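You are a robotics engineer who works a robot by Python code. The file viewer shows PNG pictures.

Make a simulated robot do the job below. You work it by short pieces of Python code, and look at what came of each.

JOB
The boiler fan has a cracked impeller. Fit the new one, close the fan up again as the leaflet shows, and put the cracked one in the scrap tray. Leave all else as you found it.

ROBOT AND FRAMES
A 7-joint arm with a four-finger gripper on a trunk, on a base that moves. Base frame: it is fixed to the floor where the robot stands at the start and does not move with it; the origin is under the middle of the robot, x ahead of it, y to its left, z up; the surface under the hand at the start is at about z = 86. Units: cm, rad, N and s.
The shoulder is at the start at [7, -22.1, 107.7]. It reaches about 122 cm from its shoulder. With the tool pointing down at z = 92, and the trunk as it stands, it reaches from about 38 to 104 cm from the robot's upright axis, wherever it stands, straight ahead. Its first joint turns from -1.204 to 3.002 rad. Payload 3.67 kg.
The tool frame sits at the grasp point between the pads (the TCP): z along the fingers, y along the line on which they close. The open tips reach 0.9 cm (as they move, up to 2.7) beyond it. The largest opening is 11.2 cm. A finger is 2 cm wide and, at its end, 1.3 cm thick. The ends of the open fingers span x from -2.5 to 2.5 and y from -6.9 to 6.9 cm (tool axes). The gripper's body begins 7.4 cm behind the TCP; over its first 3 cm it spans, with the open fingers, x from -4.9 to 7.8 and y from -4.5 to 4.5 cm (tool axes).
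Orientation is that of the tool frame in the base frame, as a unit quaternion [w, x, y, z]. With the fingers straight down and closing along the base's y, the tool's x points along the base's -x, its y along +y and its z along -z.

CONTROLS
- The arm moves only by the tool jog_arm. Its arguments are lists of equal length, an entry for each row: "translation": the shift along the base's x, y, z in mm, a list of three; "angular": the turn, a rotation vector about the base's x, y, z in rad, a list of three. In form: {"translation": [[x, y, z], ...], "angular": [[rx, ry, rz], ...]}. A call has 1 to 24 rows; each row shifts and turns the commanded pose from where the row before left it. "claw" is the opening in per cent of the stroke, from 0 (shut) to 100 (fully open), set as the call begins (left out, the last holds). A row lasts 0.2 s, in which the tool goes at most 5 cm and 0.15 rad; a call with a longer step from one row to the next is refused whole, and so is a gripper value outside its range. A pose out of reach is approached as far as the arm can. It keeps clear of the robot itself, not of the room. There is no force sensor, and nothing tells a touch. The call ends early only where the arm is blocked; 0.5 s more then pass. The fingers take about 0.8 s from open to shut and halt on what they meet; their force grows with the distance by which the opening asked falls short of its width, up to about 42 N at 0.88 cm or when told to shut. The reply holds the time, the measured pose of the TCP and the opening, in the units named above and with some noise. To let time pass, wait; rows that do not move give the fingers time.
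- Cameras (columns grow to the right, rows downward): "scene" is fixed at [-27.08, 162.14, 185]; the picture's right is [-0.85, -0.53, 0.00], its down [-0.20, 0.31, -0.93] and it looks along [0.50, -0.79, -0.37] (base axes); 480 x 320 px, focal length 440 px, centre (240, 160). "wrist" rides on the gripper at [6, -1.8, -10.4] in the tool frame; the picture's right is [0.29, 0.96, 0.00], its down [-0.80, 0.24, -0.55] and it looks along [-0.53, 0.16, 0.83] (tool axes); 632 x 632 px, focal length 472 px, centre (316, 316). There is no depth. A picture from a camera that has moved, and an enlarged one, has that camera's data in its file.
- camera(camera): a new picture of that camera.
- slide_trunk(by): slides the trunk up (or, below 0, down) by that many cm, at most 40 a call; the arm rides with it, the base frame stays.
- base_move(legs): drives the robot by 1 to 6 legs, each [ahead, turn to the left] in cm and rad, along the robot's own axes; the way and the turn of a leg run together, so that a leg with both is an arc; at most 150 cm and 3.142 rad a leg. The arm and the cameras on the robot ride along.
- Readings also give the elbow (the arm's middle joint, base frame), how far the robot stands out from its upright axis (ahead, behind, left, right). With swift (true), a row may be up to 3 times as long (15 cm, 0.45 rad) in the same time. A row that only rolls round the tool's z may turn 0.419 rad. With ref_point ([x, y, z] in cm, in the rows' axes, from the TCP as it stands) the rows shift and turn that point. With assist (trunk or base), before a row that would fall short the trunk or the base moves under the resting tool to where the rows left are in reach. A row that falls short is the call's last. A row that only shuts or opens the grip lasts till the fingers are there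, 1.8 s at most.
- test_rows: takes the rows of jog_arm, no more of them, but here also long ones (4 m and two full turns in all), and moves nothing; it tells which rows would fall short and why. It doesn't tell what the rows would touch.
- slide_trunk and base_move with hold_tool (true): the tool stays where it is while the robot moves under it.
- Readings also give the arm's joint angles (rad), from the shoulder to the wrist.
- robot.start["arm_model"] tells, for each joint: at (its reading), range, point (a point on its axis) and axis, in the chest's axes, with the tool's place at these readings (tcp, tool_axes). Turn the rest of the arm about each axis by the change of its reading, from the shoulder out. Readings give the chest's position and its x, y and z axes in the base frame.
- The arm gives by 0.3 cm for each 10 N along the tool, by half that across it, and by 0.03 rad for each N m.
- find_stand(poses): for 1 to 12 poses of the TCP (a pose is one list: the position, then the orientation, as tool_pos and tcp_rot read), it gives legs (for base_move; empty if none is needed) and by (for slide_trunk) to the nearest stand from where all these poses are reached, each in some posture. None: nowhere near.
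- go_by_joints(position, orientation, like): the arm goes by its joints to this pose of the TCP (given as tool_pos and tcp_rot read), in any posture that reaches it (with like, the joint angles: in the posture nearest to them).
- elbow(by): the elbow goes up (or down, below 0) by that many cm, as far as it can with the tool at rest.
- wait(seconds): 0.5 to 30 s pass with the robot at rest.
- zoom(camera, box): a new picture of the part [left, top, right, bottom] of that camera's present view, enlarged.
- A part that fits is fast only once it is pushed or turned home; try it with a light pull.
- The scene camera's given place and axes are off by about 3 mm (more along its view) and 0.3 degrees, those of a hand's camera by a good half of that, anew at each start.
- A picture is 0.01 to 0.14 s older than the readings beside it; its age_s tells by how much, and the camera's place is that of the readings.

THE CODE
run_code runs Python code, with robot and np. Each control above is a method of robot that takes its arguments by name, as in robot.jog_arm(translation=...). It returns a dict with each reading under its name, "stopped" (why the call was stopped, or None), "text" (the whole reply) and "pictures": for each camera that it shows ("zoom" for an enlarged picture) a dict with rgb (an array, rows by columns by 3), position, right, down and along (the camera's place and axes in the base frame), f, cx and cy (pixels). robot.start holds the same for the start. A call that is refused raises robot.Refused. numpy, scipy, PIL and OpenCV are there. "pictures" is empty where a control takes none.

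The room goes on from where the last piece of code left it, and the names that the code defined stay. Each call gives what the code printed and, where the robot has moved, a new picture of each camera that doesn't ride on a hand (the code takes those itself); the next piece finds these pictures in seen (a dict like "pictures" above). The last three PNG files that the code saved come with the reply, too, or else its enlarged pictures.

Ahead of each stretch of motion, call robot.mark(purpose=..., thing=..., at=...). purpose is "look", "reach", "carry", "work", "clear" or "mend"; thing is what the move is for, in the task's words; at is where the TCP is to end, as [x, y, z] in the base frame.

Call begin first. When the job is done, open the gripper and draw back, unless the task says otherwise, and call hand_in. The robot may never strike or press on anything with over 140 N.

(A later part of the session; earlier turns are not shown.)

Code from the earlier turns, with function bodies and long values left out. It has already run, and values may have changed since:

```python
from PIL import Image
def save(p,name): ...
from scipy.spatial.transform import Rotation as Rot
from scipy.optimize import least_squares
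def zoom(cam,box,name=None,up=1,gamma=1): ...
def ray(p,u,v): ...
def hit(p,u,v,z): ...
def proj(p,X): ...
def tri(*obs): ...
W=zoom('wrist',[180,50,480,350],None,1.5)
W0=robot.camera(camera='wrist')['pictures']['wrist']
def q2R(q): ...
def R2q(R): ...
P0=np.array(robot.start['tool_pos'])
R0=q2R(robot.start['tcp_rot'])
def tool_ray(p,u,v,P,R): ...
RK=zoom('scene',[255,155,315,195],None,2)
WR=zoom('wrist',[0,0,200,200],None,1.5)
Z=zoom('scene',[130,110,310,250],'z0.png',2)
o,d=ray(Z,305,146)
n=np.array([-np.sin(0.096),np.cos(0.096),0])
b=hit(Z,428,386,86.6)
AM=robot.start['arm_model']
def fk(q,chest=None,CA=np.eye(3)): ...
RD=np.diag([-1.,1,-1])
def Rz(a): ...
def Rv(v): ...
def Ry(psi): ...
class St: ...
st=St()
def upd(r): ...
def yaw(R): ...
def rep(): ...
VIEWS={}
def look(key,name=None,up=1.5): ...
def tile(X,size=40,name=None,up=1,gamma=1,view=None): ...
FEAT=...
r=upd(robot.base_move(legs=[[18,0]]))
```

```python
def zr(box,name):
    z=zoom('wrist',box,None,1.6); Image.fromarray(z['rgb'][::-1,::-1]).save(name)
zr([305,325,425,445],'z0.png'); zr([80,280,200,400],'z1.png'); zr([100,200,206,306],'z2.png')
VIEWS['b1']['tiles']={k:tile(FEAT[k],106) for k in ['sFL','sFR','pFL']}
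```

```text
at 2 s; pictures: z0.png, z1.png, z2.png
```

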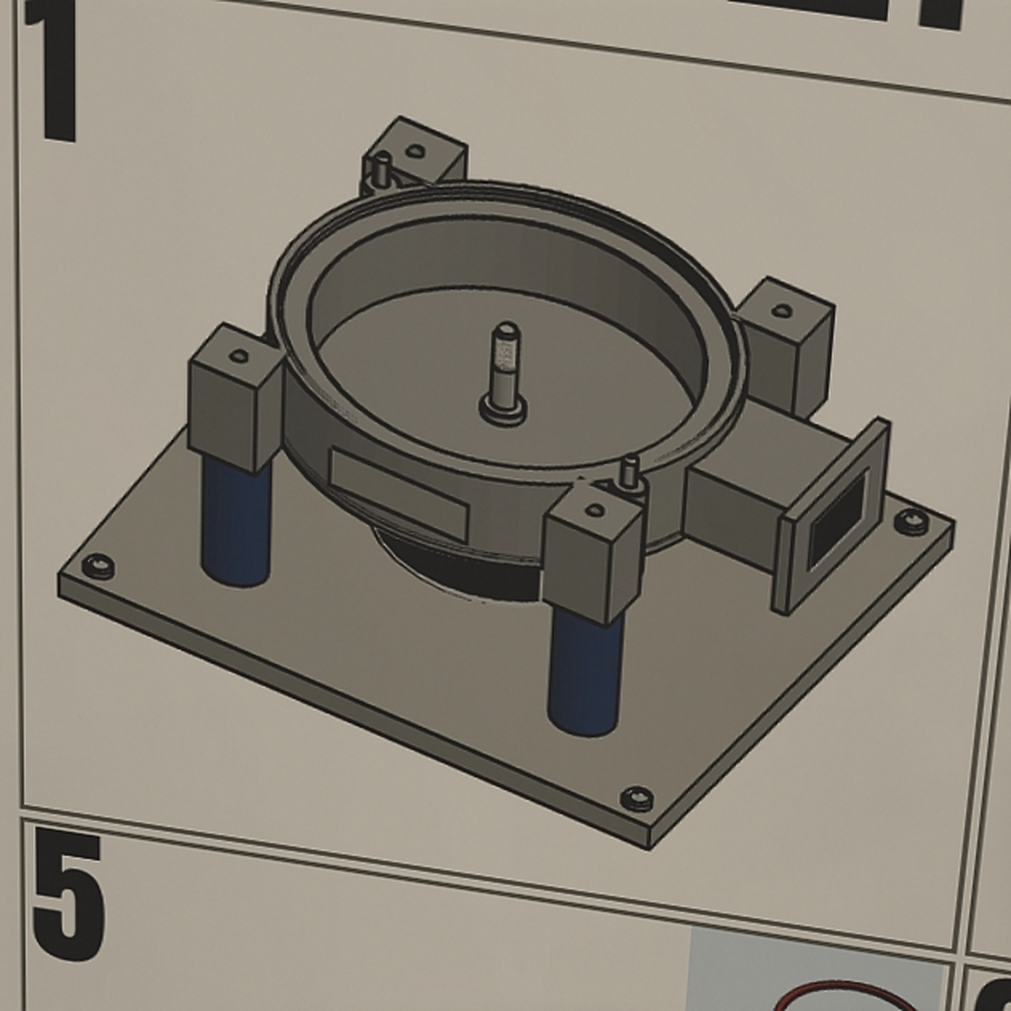

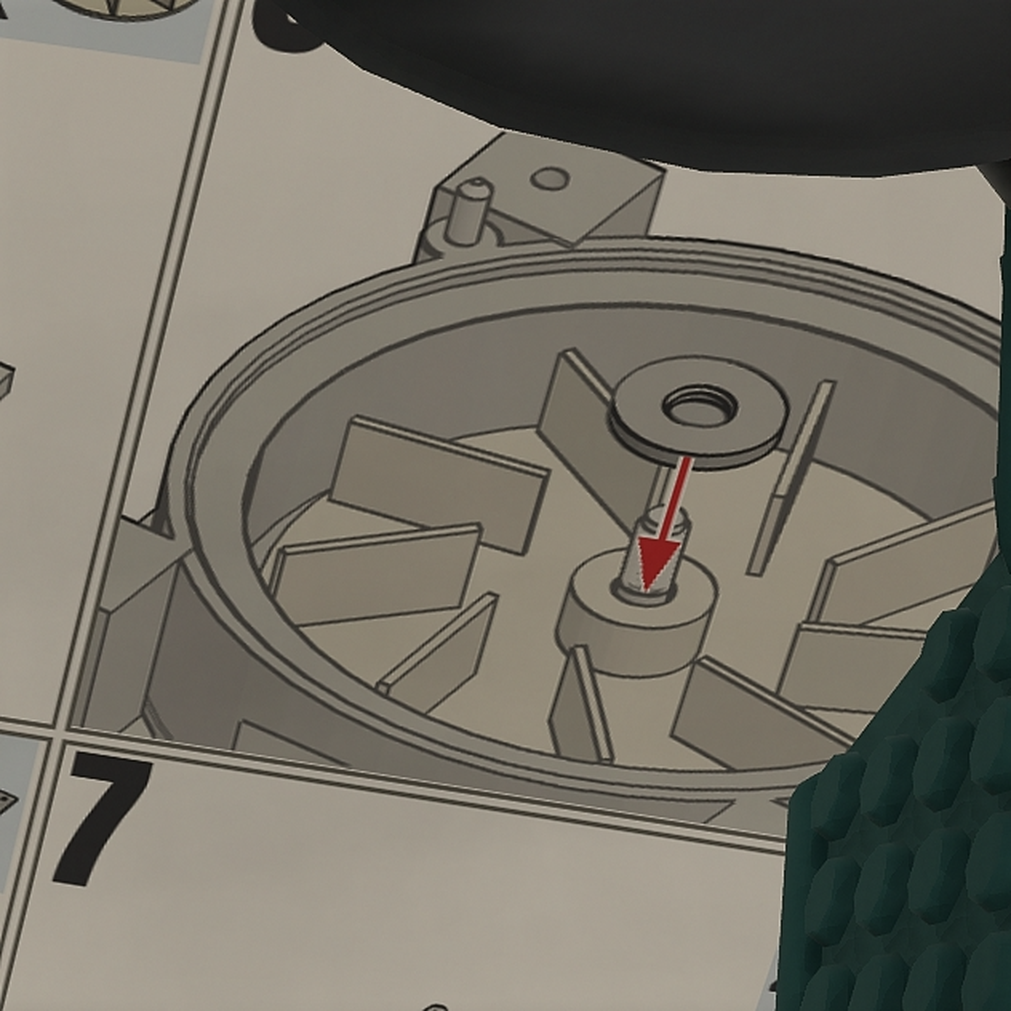

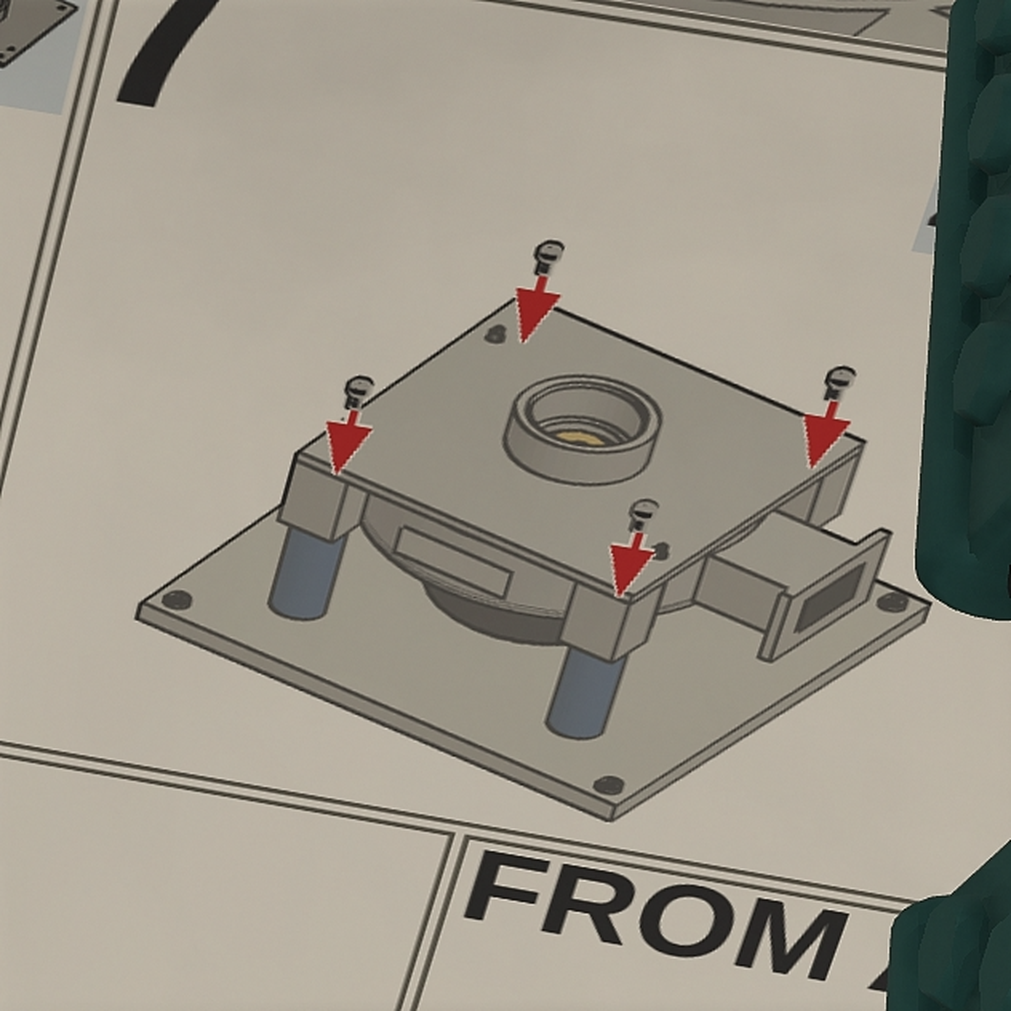

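```python
zr([190,310,300,420],'z0.png'); zr([315,235,425,345],'z1.png'); z=zoom('wrist',[360,0,540,180],'z2.png',1.6,0.6)
```

```text
at 2 s; pictures: z0.png, z1.png, z2.png
```

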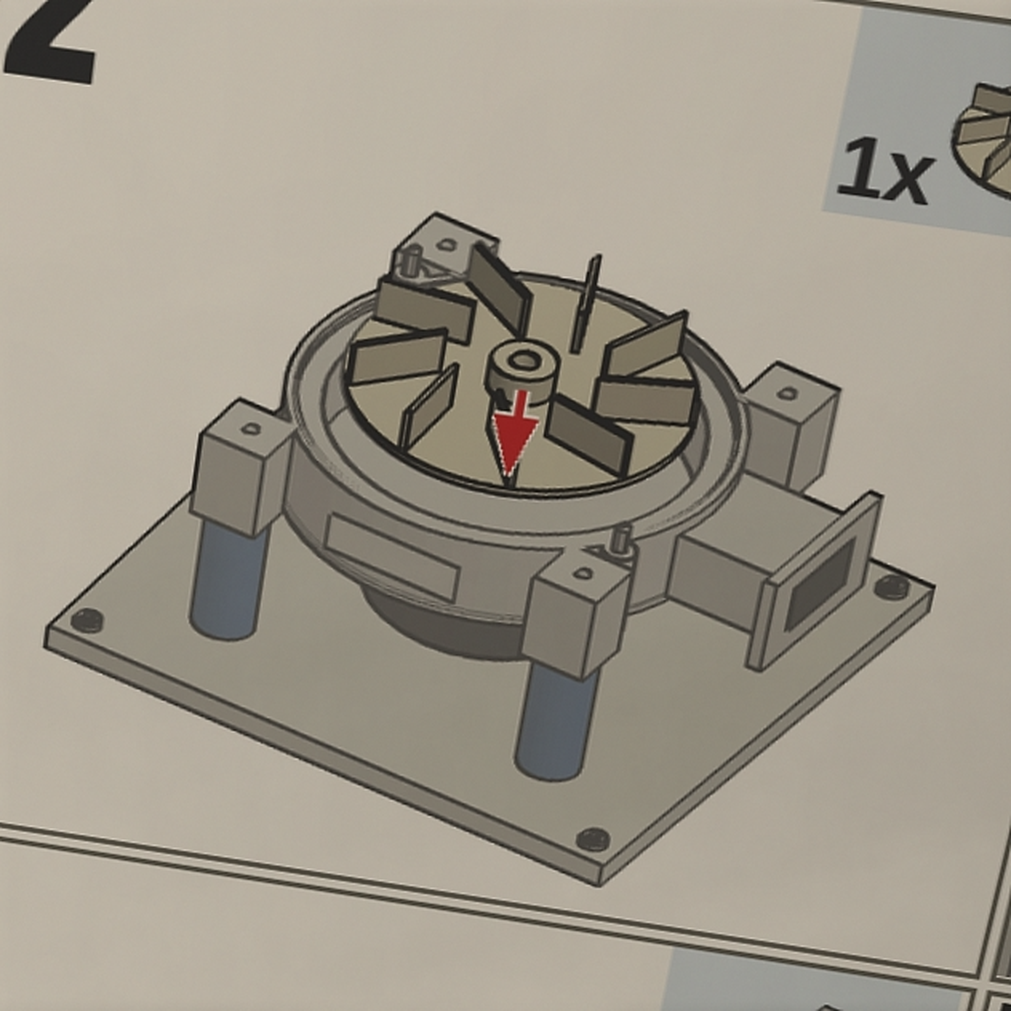

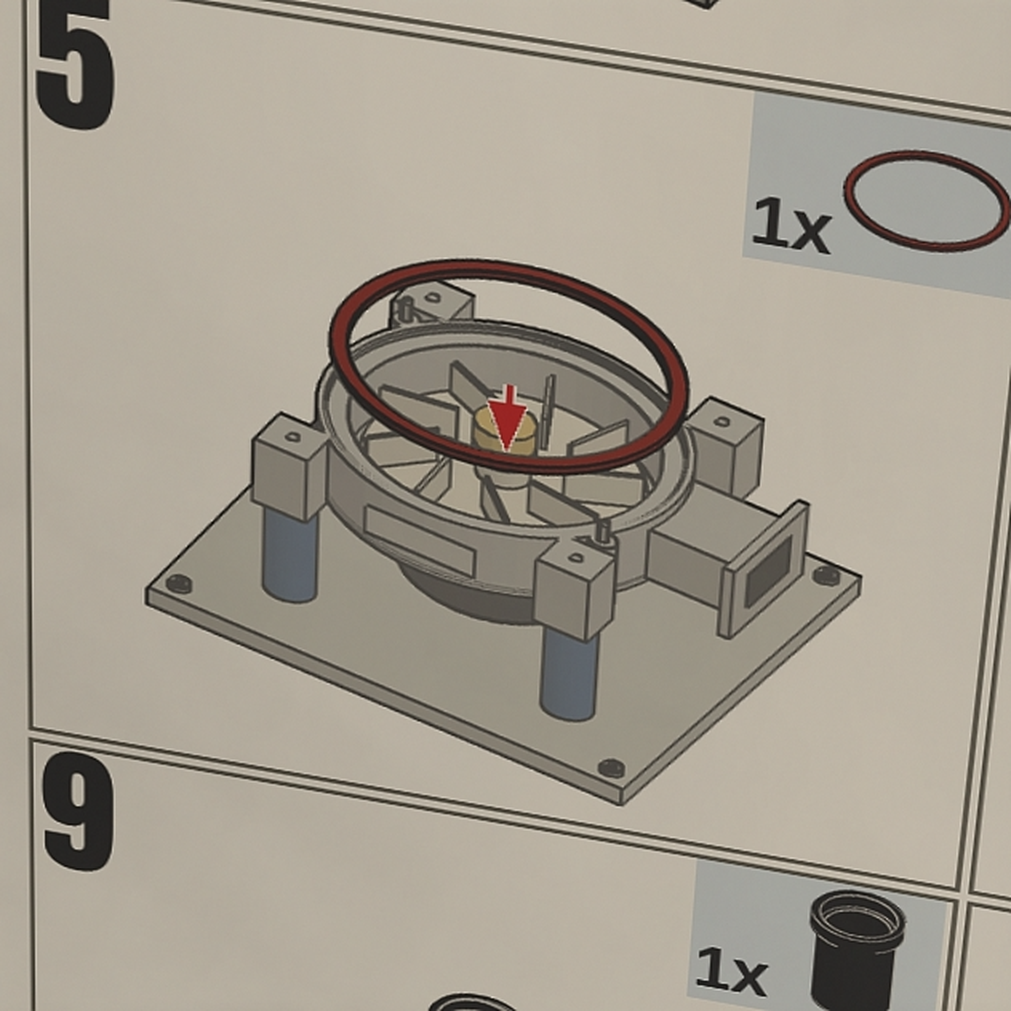

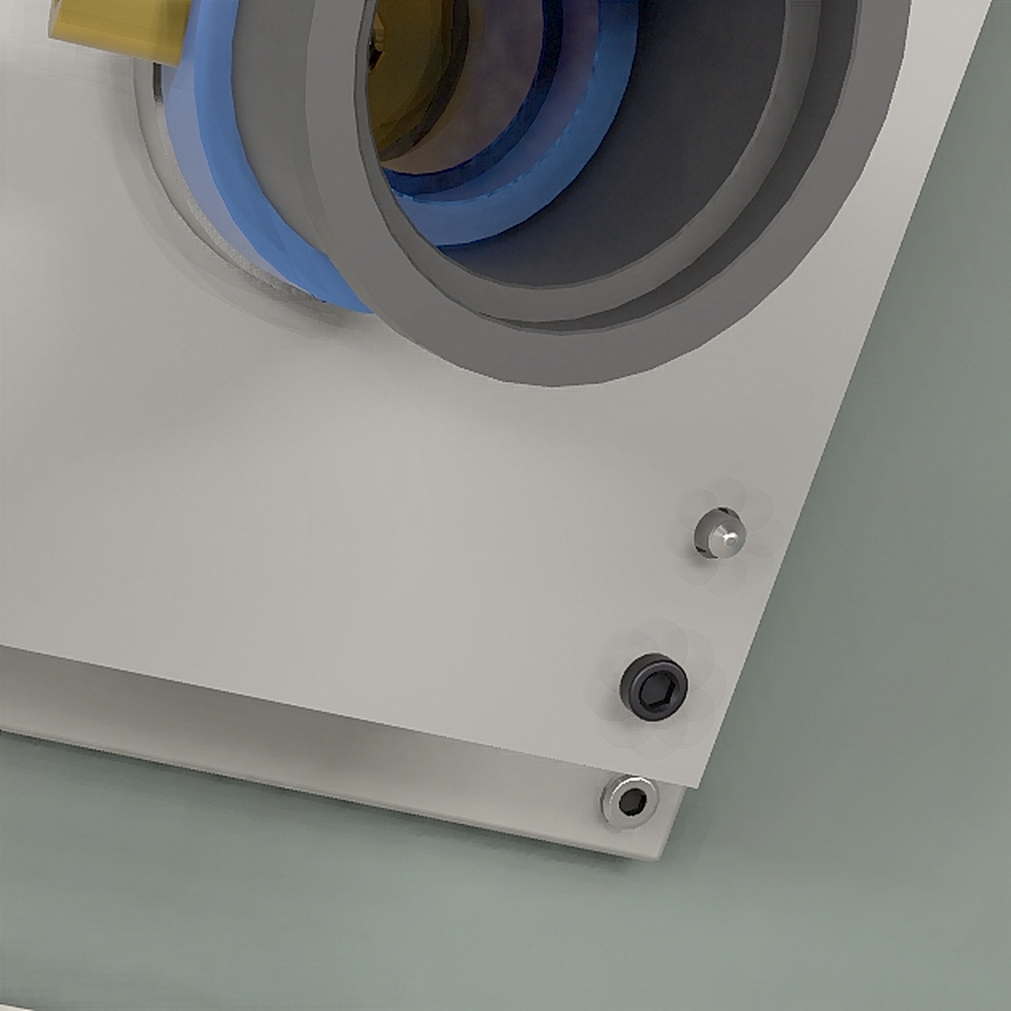

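```python
from scipy.spatial.transform import Slerp
def send(poses,claw=None,swift=False):
    """poses: list of (P,R) commanded, one a row"""
    out=None
    for i in range(0,len(poses),24):
        tr=[];an=[];P,R=st.P,st.R
        for Pn,Rn in poses[i:i+24]:
            tr.append([float(x) for x in (np.asarray(Pn)-P)*10]); an.append([float(x) for x in Rot.from_matrix(Rn@R.T).as_rotvec()]); P,R=np.asarray(Pn,float),Rn
        kw=dict(translation=tr,angular=an)
        if claw is not None and i==0: kw['claw']=float(claw); st.claw=claw
        if swift: kw['swift']=True
        out=upd(robot.jog_arm(**kw)); st.P,st.R=P.copy(),R.copy()
        if out['stopped']:
            print('STOPPED',out['text']); st.P,st.R=st.Pm.copy(),st.Rm.copy(); break
    return out
def plan(wps,v=4.0,w=0.14,blend=True,P0=None,R0=None,vend=None):
    """wps: list of (P,R or None); polyline in pose space, rounded corners, eased ends"""
    P=st.P if P0 is None else P0; R=st.R if R0 is None else R0
    Ps=[np.array(P,float)];Rs=[R]
    for wp in wps:
        Ps.append(np.array(wp[0],float)); Rs.append(Rs[-1] if wp[1] is None else wp[1])
    vs=[(wp[2] if len(wp)>2 else v) for wp in wps]
    cost=[max(np.linalg.norm(Ps[i+1]-Ps[i])/vs[i],np.linalg.norm(Rot.from_matrix(Rs[i+1]@Rs[i].T).as_rotvec())/w,1e-6) for i in range(len(wps))]
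    s=np.r_[0,np.cumsum(cost)];L=s[-1]
    n=int(np.ceil(L+ (1.0 if L>2 else 0.3)))
    wt=np.ones(n)
    if n>=3: wt[0]=wt[-1]=0.5
    u=np.cumsum(wt)/wt.sum()*L
    sl=Slerp(s,Rot.from_matrix(np.array(Rs)));Ps=np.array(Ps)
    return [(np.array([np.interp(x,s,Ps[:,k]) for k in range(3)]),sl(min(x,L)).as_matrix()) for x in u]
def go(wps,claw=None,v=4.0,w=0.14,quiet=False):
    ps=plan(wps,v,w); r=send(ps,claw)
    if not quiet: rep()
    return r
def grip(c,n=1):
    r=send([(st.P,st.R)]*n,c); rep(); return r
FA=0.096
def fitcircle(view,pts,z):
    X=np.array([hit(view,u,v,z)[:2] for u,v in pts]);A=np.c_[2*X,np.ones(len(X))];s=np.linalg.lstsq(A,(X**2).sum(1),rcond=None)[0]
    r=np.sqrt(s[2]+s[0]**2+s[1]**2); return s[:2],r,np.abs(np.linalg.norm(X-s[:2],axis=1)-r).max()
B=zoom('wrist',[360,0,540,180],None,1.6)
for z in [107.5,108,108.5]:
    print(z,fitcircle(W,[(395,800),(514,699),(632,800),(514,899),(430,728),(598,870)],z),fitcircle(B,[(306,60),(380,315),(555,386),(800,280),(908,20)],z))
print(tri((W,651,814),(B,656,690)),tri((W,675,759),(B,730,540)))
robot.mark(purpose='reach',thing='air pipe of the fan',at=[79.1,-8.5,108.5])
go([([79.1,-8.5,115],Ry(FA-np.pi/2))],claw=75)
look('p0','z0.png',2)
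```

```text
107.5 (array([79.33 , -8.452]), np.float64(2.599446913846933), np.float64(0.03773289585413675)) (array([79.276, -8.605]), np.float64(2.606938788547153), np.float64(0.060417280403410434))
108 (array([79.038, -8.575]), np.float64(2.552287136745829), np.float64(0.037048336785276526)) (array([79.308, -8.737]), np.float64(2.559574348348523), np.float64(0.05931958272207272))
108.5 (array([78.746, -8.698]), np.float64(2.5051273596446357), np.float64(0.036363777716760914)) (array([79.341, -8.868]), np.float64(2.512209908150482), np.float64(0.05822188503956305))
(array([85.041, -1.574, 96.226]), [0.083, 0.083]) (array([83.039, -1.525, 96.153]), [0.033, 0.033])
t 4.9 P [ 79.02  -8.35 114.86] err [-0.08  0.15 -0.14] rot err [-0.003 -0.    -0.001] open 8.4 q [ 2.96  -0.005  0.286  1.927 -0.058 -1.04   1.782] stopped None
at 5 s; pictures: scene, z0.png
```

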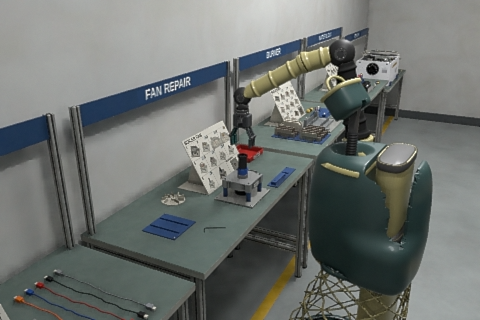

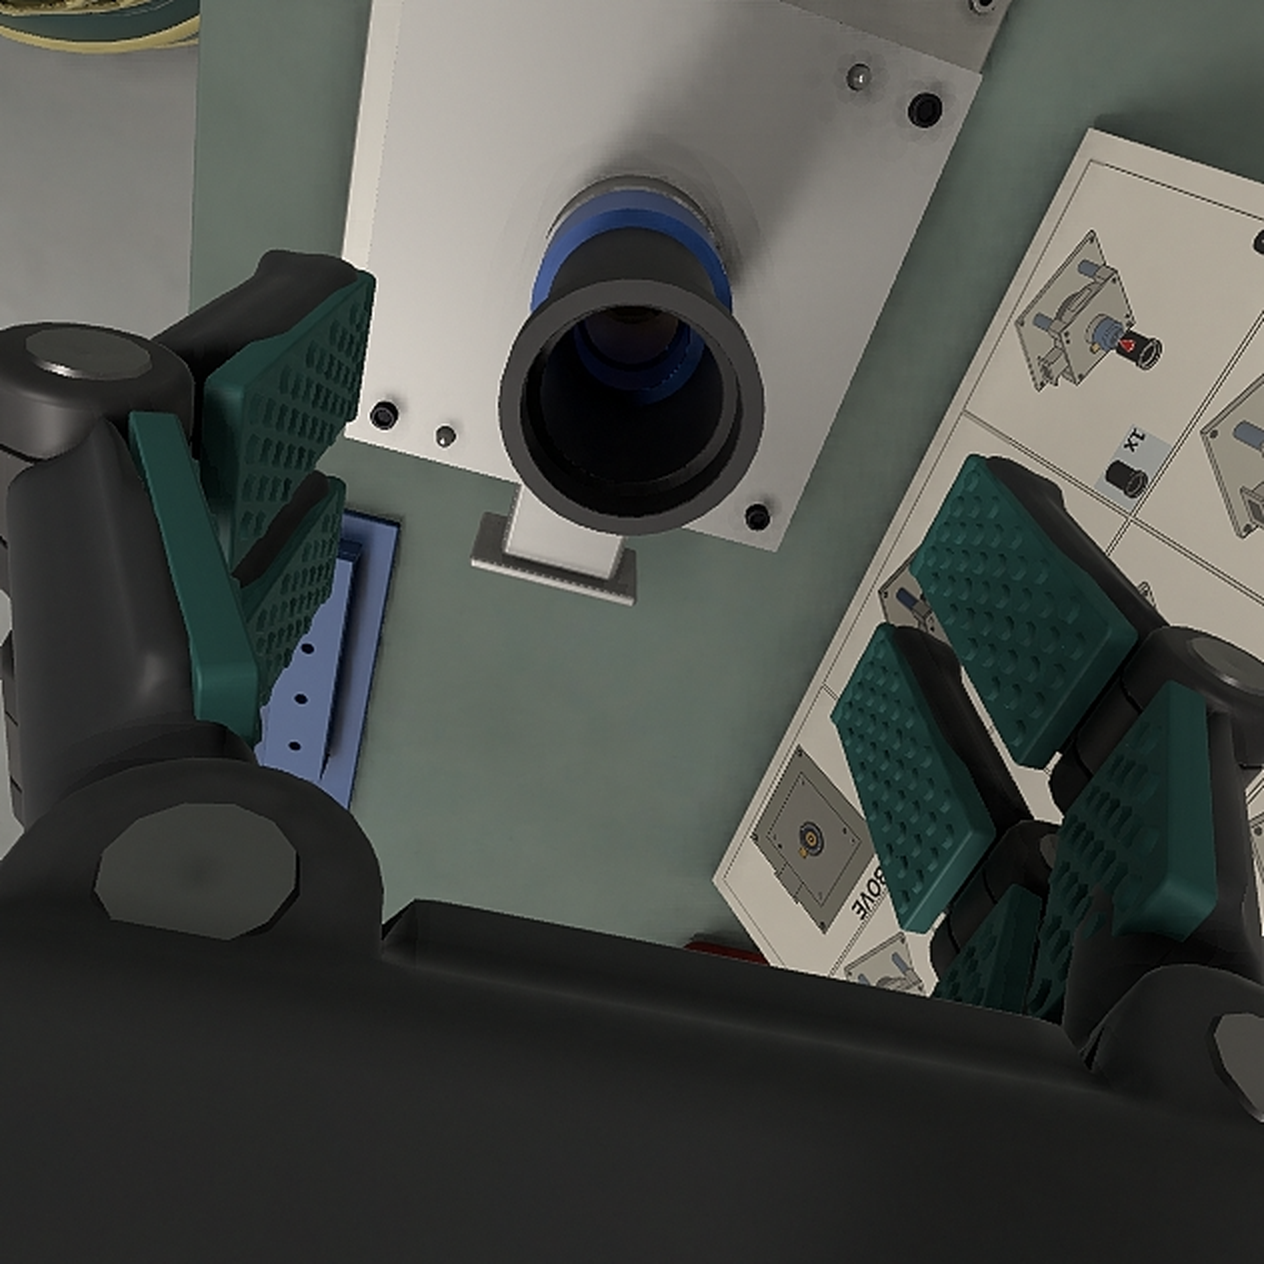

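```python
for i in range(5):
    p=robot.camera(camera='wrist')['pictures']['wrist']; print(p['position'],np.round(p['along'],4),np.round(p['right'],4),p['age_s'])
print(st.r['text'])
for k in VIEWS:
    p=VIEWS[k]; print(k,p['R'].T@(p['position']-p['P']),np.round(p['R'].T@p['right'],4),np.round(p['R'].T@p['along'],4))
print(np.array(fk(st.q,np.array(st.r['chest position']),np.array(st.r['chest axes']).T)[0]))
V=VIEWS['p0']
V['tiles']={k:tile(FEAT[k],106) for k in ['sFL','sFR','pFL','sNR','pNR']}
def sheet(items,name,cols=3,half=150,gamma=0.5,scale=1):
    ims=[]
    for z,X in items:
        u,v=proj(z,X);u0,v0=int(round(u))-half,int(round(v))-half
        a=np.asarray(Image.fromarray(z['rgb']).crop((u0,v0,u0+2*half,v0+2*half)))
        ims.append((255*(a/255.)**gamma).astype(np.uint8))
    while len(ims)%cols: ims.append(ims[0]*0)
    im=Image.fromarray(np.vstack([np.hstack(ims[i:i+cols]) for i in range(0,len(ims),cols)]))
    im.resize((int(im.width*scale),int(im.height*scale)),Image.LANCZOS).save(name)
items=[(VIEWS[v]['tiles'][k],FEAT[k]) for v in ['start','b1','p0'] for k in VIEWS[v]['tiles']]
sheet(items,'z0.png',4,100,0.5,1.5)
z=zoom('wrist',[350,360,460,470],'z1.png',1.5)
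```

```text
[ 76.74  -2.51 125.22] [ 0.209 -0.516 -0.831] [ 0.926  0.376 -0.   ] 0.094
[ 76.74  -2.51 125.22] [ 0.209 -0.516 -0.831] [ 0.926  0.376 -0.   ] 0.094
[ 76.74  -2.51 125.22] [ 0.209 -0.516 -0.831] [ 0.926  0.376 -0.   ] 0.094
[ 76.74  -2.51 125.22] [ 0.209 -0.516 -0.831] [ 0.926  0.376 -0.   ] 0.094
[ 76.74  -2.51 125.22] [ 0.209 -0.516 -0.831] [ 0.926  0.376 -0.   ] 0.094
t: 4.9
tool_pos: [79.02, -8.35, 114.86]
tcp_rot: [0.001, 0.673, 0.74, -0.001]
opening: 8.4
joint angles: [2.96, -0.005, 0.286, 1.927, -0.058, -1.04, 1.782]
elbow: [37.5, -21.02, 158.17]
joints allow a turn about the tool's z of: [1.222, -5.76]
trunk travel left (down, up): [-52.5, 31.5]
robot x, y, heading: [17.59, 0.05, -0.003]
stands out: [67.7, 28.0, 30.0, 30.0]
chest position: [18.0, 0.06, 107.83]
chest axes: [[1.0, -0.0069, -0.0002], [0.0069, 1.0, 0.0], [0.0002, 0.0, 1.0]]
start [  5.97  -1.77 -10.24] [ 0.288  0.958 -0.001] [-0.531  0.16   0.832]
b1 [  6.053  -1.844 -10.21 ] [ 0.285  0.959 -0.001] [-0.531  0.158  0.832]
p0 [  6.     -1.719 -10.377] [ 0.287  0.958 -0.001] [-0.531  0.16   0.832]
[ 79.02   -8.293 115.018]
at 5 s; pictures: z0.png, z1.png
```

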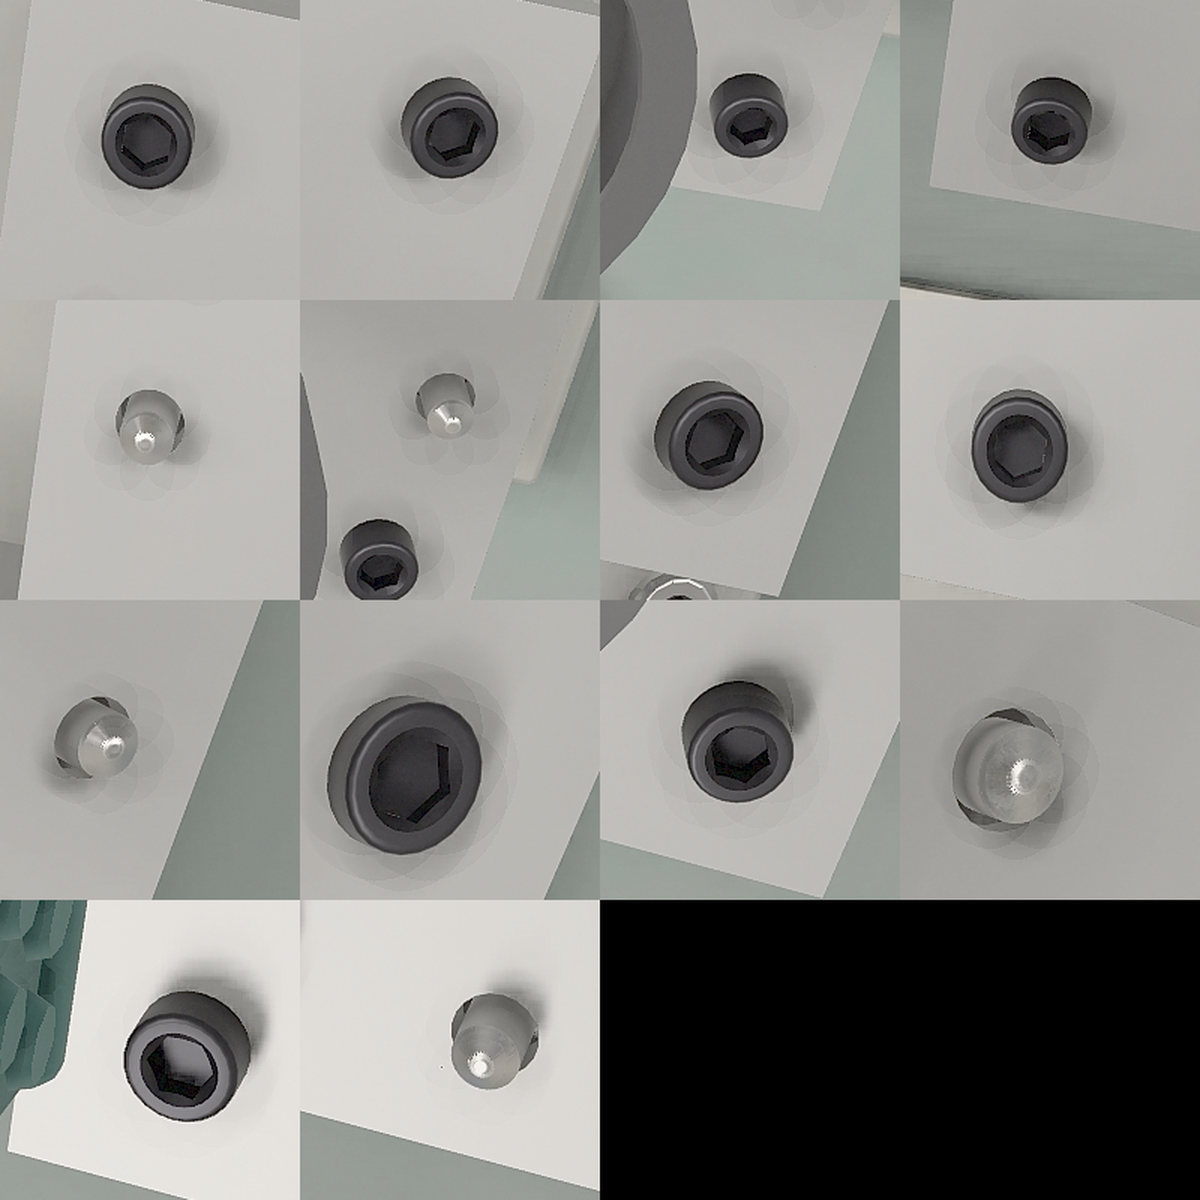

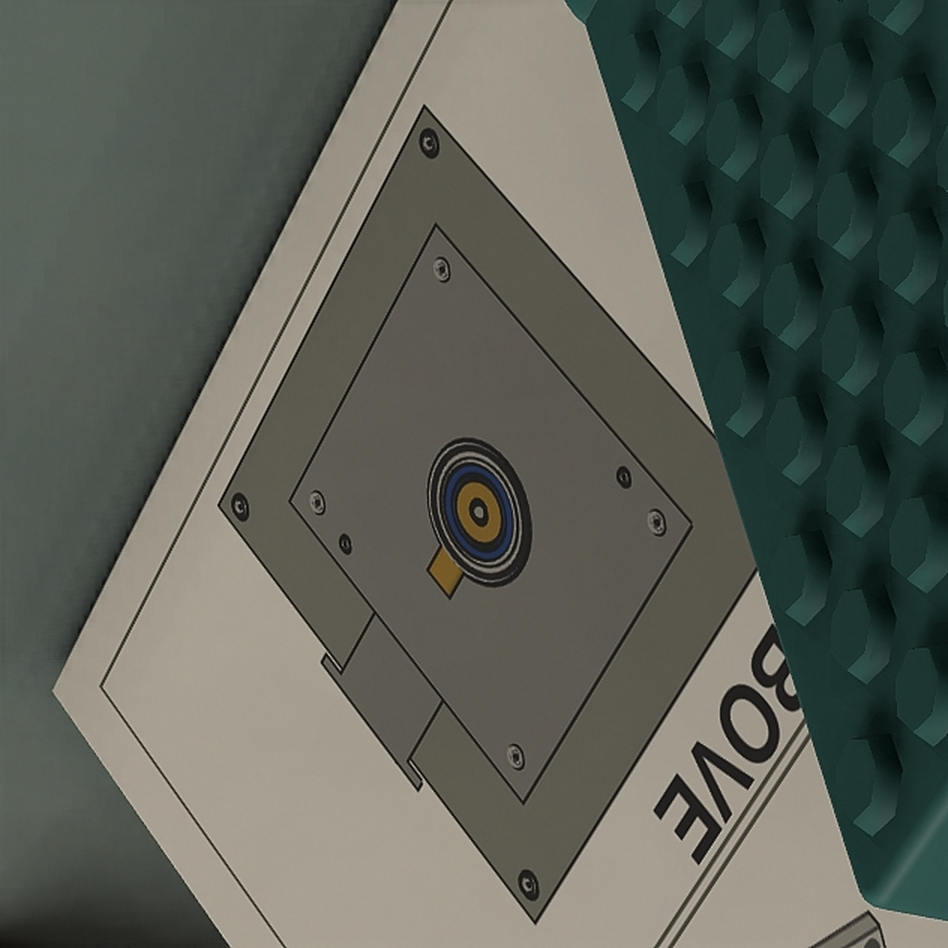

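```python
from scipy import ndimage as ndi
def camR(p):
    M=np.array([p['right'],p['down'],p['along']]).T; U,_,Vt=np.linalg.svd(M); return U@Vt
def darkblob(z,X,rad=90,thr=None):
    u,v=proj(z,X); g=z['rgb'].astype(float).mean(2)
    yy,xx=np.mgrid[:g.shape[0],:g.shape[1]]; near=(xx+.5-u)**2+(yy+.5-v)**2<rad**2
    if thr is None: thr=0.5*np.percentile(g[near],75)
    m=ndi.binary_fill_holes(g<thr); m=ndi.binary_opening(m,iterations=2); lab,n=ndi.label(m)
    best=max(range(1,n+1),key=lambda i:((lab==i)&((xx-u)**2+(yy-v)**2<(rad/2)**2)).sum())
    mm=lab==best; return xx[mm].mean()+.5,yy[mm].mean()+.5,mm.sum()
OBS=[]  # (camera dict, feature, u, v, sigma in px of that picture)
def cam_only(z): return {k:z[k] for k in ['position','right','down','along','f','cx','cy']}
for v in ['start','b1','p0']:
    for k,z in VIEWS[v]['tiles'].items():
        if k[0]=='s':
            u_,v_,a=darkblob(z,FEAT[k]); print(v,k,round(u_,1),round(v_,1),a,proj(z,FEAT[k])); OBS.append((cam_only(z),k,u_,v_,1.0))
pin={('start','pNR'):(145,145),('start','pFL'):(153,127),('b1','pFL'):(113,148),('p0','pFL'):(122,177),('p0','pNR'):(179,170)}
for (v,k),(a,b) in pin.items():
    z=VIEWS[v]['tiles'][k]; u,w=proj(z,FEAT[k]); OBS.append((cam_only(z),k,int(round(u))-100+a/1.5,int(round(w))-100+b/1.5,2.5))
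HE=np.zeros(6)
def fixcam(p,he=None):
    he=HE if he is None else he
    Rc=camR(p); q=dict(p); q['position']=np.array(p['position'])+Rc@he[:3]; R=Rc@Rv(he[3:]); q['right'],q['down'],q['along']=R.T; return q
def bundle(obs=None,show=True):
    global HE
    obs=OBS if obs is None else obs
    ks=sorted({o[1] for o in obs})
    def res(x):
        out=[x[:3]/0.2,x[3:6]/0.003]
        for p,k,u,v,s in obs:
            i=6+3*ks.index(k); out.append((proj(fixcam(p,x[:6]),x[i:i+3])-[u,v])/s)
        for i,k in enumerate(ks): out.append((x[6+3*i:9+3*i]-FEAT[k])/3)
        return np.concatenate(out)
    s=least_squares(res,np.r_[HE,np.concatenate([FEAT[k] for k in ks])],x_scale='jac')
    HE=s.x[:6].copy(); cov=np.linalg.inv(s.jac.T@s.jac); sd=np.sqrt(np.diag(cov))
    for i,k in enumerate(ks): FEAT[k]=s.x[6+3*i:9+3*i].copy()
    if show:
        print('HE',HE[:3],np.round(HE[3:],4),'sd',sd[:3],np.round(sd[3:6],4))
        for i,k in enumerate(ks): print(k,FEAT[k],sd[6+3*i:9+3*i])
        rr=s.fun[6:6+2*len(obs)].reshape(-1,2); print('res',np.round(np.linalg.norm(rr,axis=1),1))
bundle()
```

```text
start sNR 314.8 307.3 3484 [316.07  316.033]
start sNL 315.7 301.4 3369 [316.259 316.234]
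start sFL 315.3 293.1 2354 [315.977 316.223]
start sFR 318.4 296.6 2619 [315.67  316.116]
b1 sFL 288.6 306.4 4060 [316.199 315.965]
b1 sFR 296.6 315.0 4076 [315.912 315.565]
p0 sFL 285.8 328.7 8557 [316.337 311.844]
p0 sFR 312.2 304.9 5758 [315.904 315.893]
p0 sNR 345.2 315.0 6711 [315.666 315.875]
HE [-0.002 -0.012 -0.033] [ 0.004 -0.005  0.008] sd [0.081 0.124 0.169] [0.002 0.002 0.001]
pFL [82.962 -1.757 96.532] [0.029 0.025 0.216]
pNR [ 75.365 -15.623  96.617] [0.029 0.034 0.214]
sFL [84.981 -1.768 96.164] [0.021 0.018 0.207]
sFR [ 86.13  -14.459  96.059] [0.019 0.021 0.205]
sNL [72.058 -3.126 96.988] [0.651 0.89  2.791]
sNR [ 73.388 -15.59   96.042] [0.019 0.021 0.202]
res [0.6 0.  1.2 0.5 0.7 1.3 0.5 1.  0.4 0.4 0.6 0.8 0.7 0.3]
at 5 s; pictures: none, as the robot has not moved
```

```python
MT=np.array([6.0,-1.8,-10.35]); _r=np.array([0.2878,0.9577,0]);_a=np.array([-0.531,0.1596,0.8322]);_r/=np.linalg.norm(_r);_a-=_r*(_a@_r);_a/=np.linalg.norm(_a);MR=np.array([_r,np.cross(_a,_r),_a]).T
MLOG=[]
def toolpose(p):
    R=camR(p)@MR.T; return np.array(p['position'])-R@MT,R
def look(key,name=None,up=1.5,sync=False,gamma=1):
    raw=dict(robot.camera(camera='wrist')['pictures']['wrist'])
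    MLOG.append((st.Rm.T@(raw['position']-st.Pm),Rot.from_matrix(st.Rm.T@camR(raw)@MR.T).as_rotvec()))
    P,R=toolpose(raw); p=fixcam(raw); p['raw']=cam_only(raw); p['P']=P; p['R']=R; p['open']=st.open; VIEWS.pop(key,None); VIEWS[key]=p
    st.Pt,st.Rt=P,R; st.view=p
    print('true',P,'off cmd',P-st.P,np.round(Rot.from_matrix(R@st.R.T).as_rotvec()*1000,1),'mrad')
    if sync: st.P,st.R=P.copy(),R.copy()
    if name: Image.fromarray((255*(p['rgb']/255.)**gamma).astype(np.uint8)).resize((int(632*up),)*2,Image.LANCZOS).save(name)
    return p
def wz(box,name=None,up=1,gamma=1):
    z=zoom('wrist',box,name,up,gamma); q=fixcam(z); q['raw']=cam_only(z); q['P']=st.Pt; q['R']=st.Rt; return q
def tile(X,size=106,name=None,up=1,gamma=1):
    u,v=proj(st.view,X); u=min(max(u,size/2),632-size/2); v=min(max(v,size/2),632-size/2)
    return wz([u-size/2,v-size/2,u+size/2,v+size/2],name,up,gamma)
V=look('p0b',sync=True)
C0=(FEAT['sNR']+FEAT['sFL'])[:2]/2
pts=[(499/2,400/2),(630/2,279/2),(764/2,410/2),(635/2,534/2),(535/2,495/2),(728/2,318/2)]
for z in [107,107.3,107.6]: print(z,fitcircle(V,pts,z),fitcircle(fixcam(W),[(395,800),(514,699),(632,800),(514,899),(430,728),(598,870)],z)[:2])
print(C0)
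RP=Ry(FA-np.pi/2)
robot.mark(purpose='reach',thing='air pipe of the fan',at=[79.2,-8.7,107.0])
go([([C0[0],C0[1],111],RP),([C0[0],C0[1],107.0],RP)],claw=62,v=3)
V=look('p1','z0.png')
```

```text
true [ 79.102  -8.338 114.885] off cmd [ 0.002  0.162 -0.115] [-2.3 -0.8 -2.2] mrad
107 (array([79.253, -8.908]), np.float64(2.6687901916864973), np.float64(0.010219802713914206)) (array([79.534, -8.531]), np.float64(2.639299875574299))
107.3 (array([79.211, -8.803]), np.float64(2.6248977864150422), np.float64(0.010051722161579235)) (array([79.359, -8.602]), np.float64(2.611103207917177))
107.6 (array([79.17 , -8.697]), np.float64(2.5810053811389957), np.float64(0.009883641614568894)) (array([79.185, -8.674]), np.float64(2.582906540257738))
[79.185 -8.679]
t 6.2 P [ 79.    -8.89 107.18] err [-0.185 -0.211  0.18 ] rot err [-0.003 -0.    -0.001] open 7.01 q [ 2.885 -0.017  0.276  2.011 -0.072 -0.88   1.785] stopped None
true [ 78.971  -9.017 106.998] off cmd [-0.214 -0.338 -0.002] [-1.4 -0.1 -1.3] mrad
at 6 s; pictures: scene, z0.png
```

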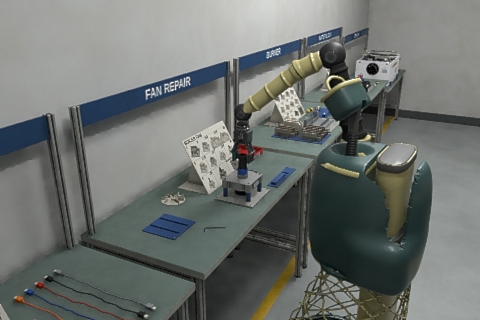

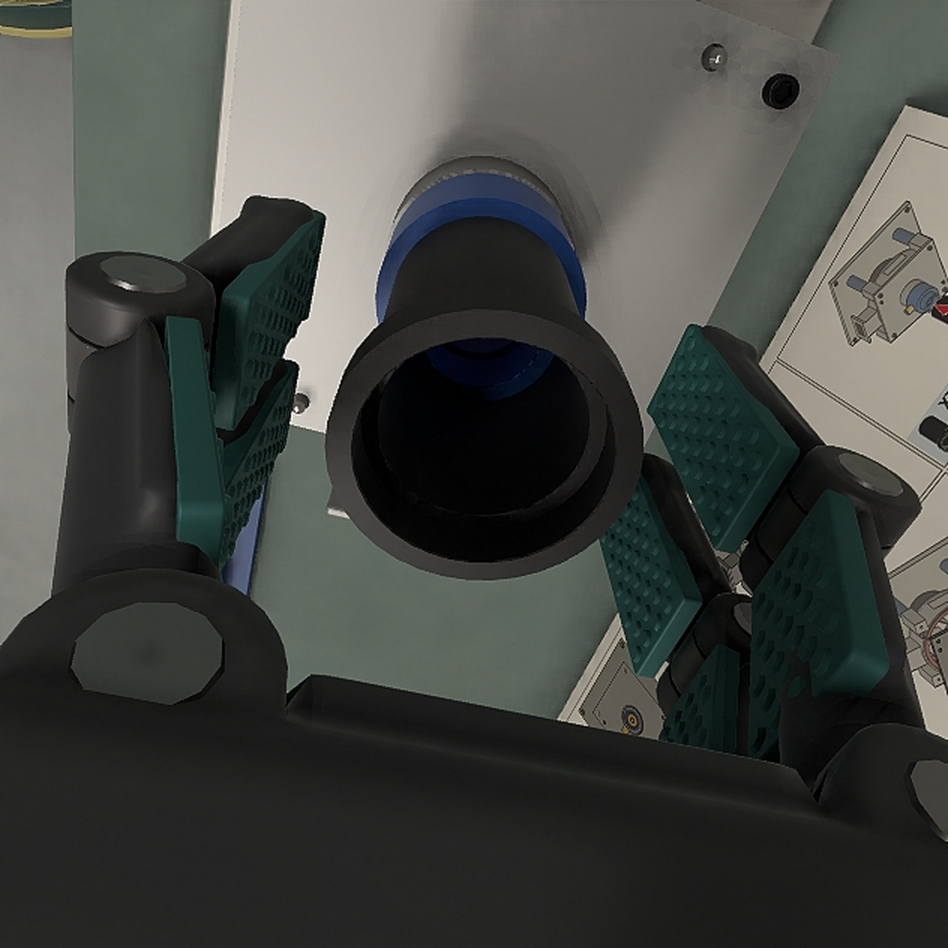

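```python
pts=np.array([(326,440),(480,309),(644,440),(485,580)])/1.5
print(fitcircle(V,pts,107.6))
z=tile(FEAT['sFL']); u_,v_,a=darkblob(z,FEAT['sFL'],120); print(hit(z,u_,v_,FEAT['sFL'][2]),FEAT['sFL'])
print(st.r['text'])
print(fk(st.q,np.array(st.r['chest position']),np.array(st.r['chest axes']).T)[0])
r=upd(robot.wait(seconds=0.5)); rep(); V=look('p1b')
z=tile(FEAT['sFL']); u_,v_,a=darkblob(z,FEAT['sFL'],120); print(hit(z,u_,v_,FEAT['sFL'][2]),FEAT['sFL'])
print(st.r['text'])
```

```text
(array([79.049, -8.893]), np.float64(2.5851753921380105), np.float64(0.0035264875297915665))
[84.844 -1.963 96.164] [84.981 -1.768 96.164]
t: 6.2
tool_pos: [79.0, -8.89, 107.18]
tcp_rot: [0.001, 0.673, 0.74, -0.001]
opening: 7.01
joint angles: [2.885, -0.017, 0.276, 2.011, -0.072, -0.88, 1.785]
elbow: [41.33, -20.4, 157.18]
joints allow a turn about the tool's z of: [0.873, -5.76]
trunk travel left (down, up): [-52.5, 31.5]
robot x, y, heading: [17.58, 0.05, -0.003]
stands out: [67.6, 28.0, 30.0, 30.0]
chest position: [17.95, -0.08, 107.79]
chest axes: [[1.0, -0.0069, -0.0001], [0.0069, 1.0, 0.0002], [0.0001, -0.0002, 1.0]]
[ 78.945  -8.827 107.262]
t 6.7 P [ 78.99  -8.87 107.19] err [-0.195 -0.191  0.19 ] rot err [-0.003 -0.    -0.001] open 7.01 q [ 2.885 -0.017  0.276  2.011 -0.072 -0.88   1.785] stopped None
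true [ 78.96   -8.999 106.999] off cmd [-0.225 -0.32  -0.001] [-1.6 -0.  -1.2] mrad
[84.836 -2.026 96.164] [84.981 -1.768 96.164]
t: 6.7
tool_pos: [78.99, -8.87, 107.19]
tcp_rot: [0.001, 0.673, 0.74, -0.001]
opening: 7.01
joint angles: [2.885, -0.017, 0.276, 2.011, -0.072, -0.88, 1.785]
elbow: [41.33, -20.4, 157.18]
trunk travel left (down, up): [-52.5, 31.5]
robot x, y, heading: [17.59, 0.05, -0.003]
stands out: [67.6, 28.0, 30.0, 30.0]
chest position: [17.95, -0.07, 107.79]
chest axes: [[1.0, -0.0069, -0.0001], [0.0069, 1.0, 0.0002], [0.0001, -0.0002, 1.0]]
at 7 s; pictures: scene, 068_zoom.png, 071_zoom.png
```

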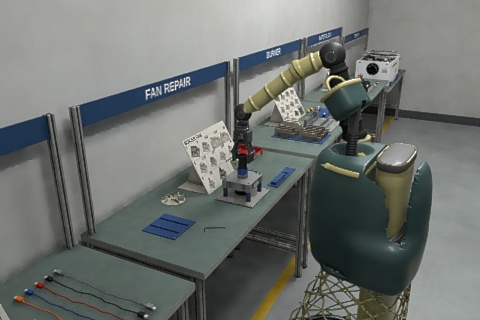

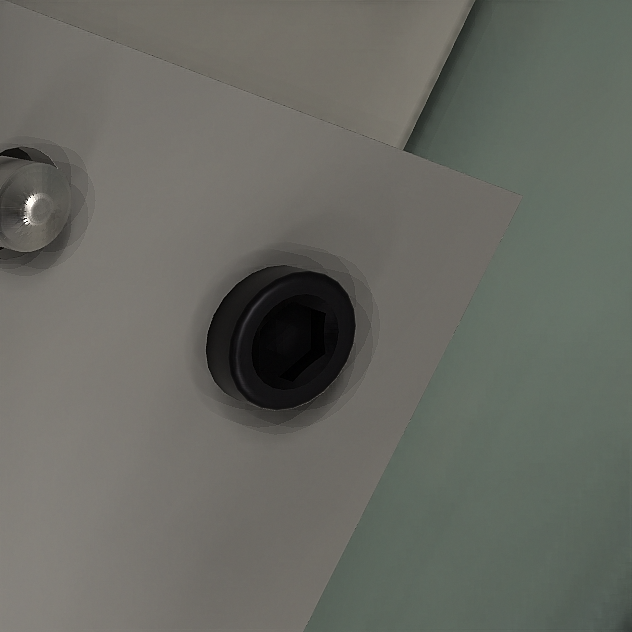

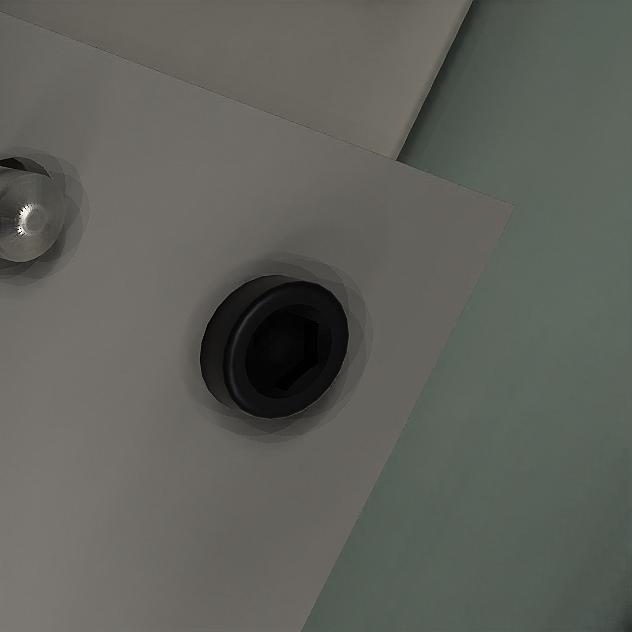

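```python
grip(0)
V=look('p2','z0.png')
robot.mark(purpose='work',thing='air pipe of the fan',at=[79.2,-8.7,111])
go([(st.P+[0,0,2.0],None,0.7),(st.P+[0,0,4.0],None,1.5)])
V=look('p3','z1.png')
z=zoom('scene',[215,130,275,190],'z2.png',2)
```

```text
t 7.9 P [ 78.98  -8.86 107.19] err [-0.205 -0.181  0.19 ] rot err [ 0.001  0.001 -0.001] open 4.83 q [ 2.883 -0.014  0.276  2.009 -0.068 -0.883  1.782] stopped None
true [ 78.846  -8.858 107.1  ] off cmd [-0.338 -0.179  0.1  ] [3.  1.1 0.1] mrad
t 9.4 P [ 79.14  -8.87 111.09] err [-0.045 -0.191  0.09 ] rot err [ 0.001  0.001 -0.001] open 4.83 q [ 2.923 -0.009  0.276  1.967 -0.058 -0.965  1.773] stopped None
true [ 79.134  -8.929 110.961] off cmd [-0.05  -0.25  -0.039] [ 2.2  2.7 -0.8] mrad
at 9 s; pictures: scene, z0.png, z1.png, z2.png
```

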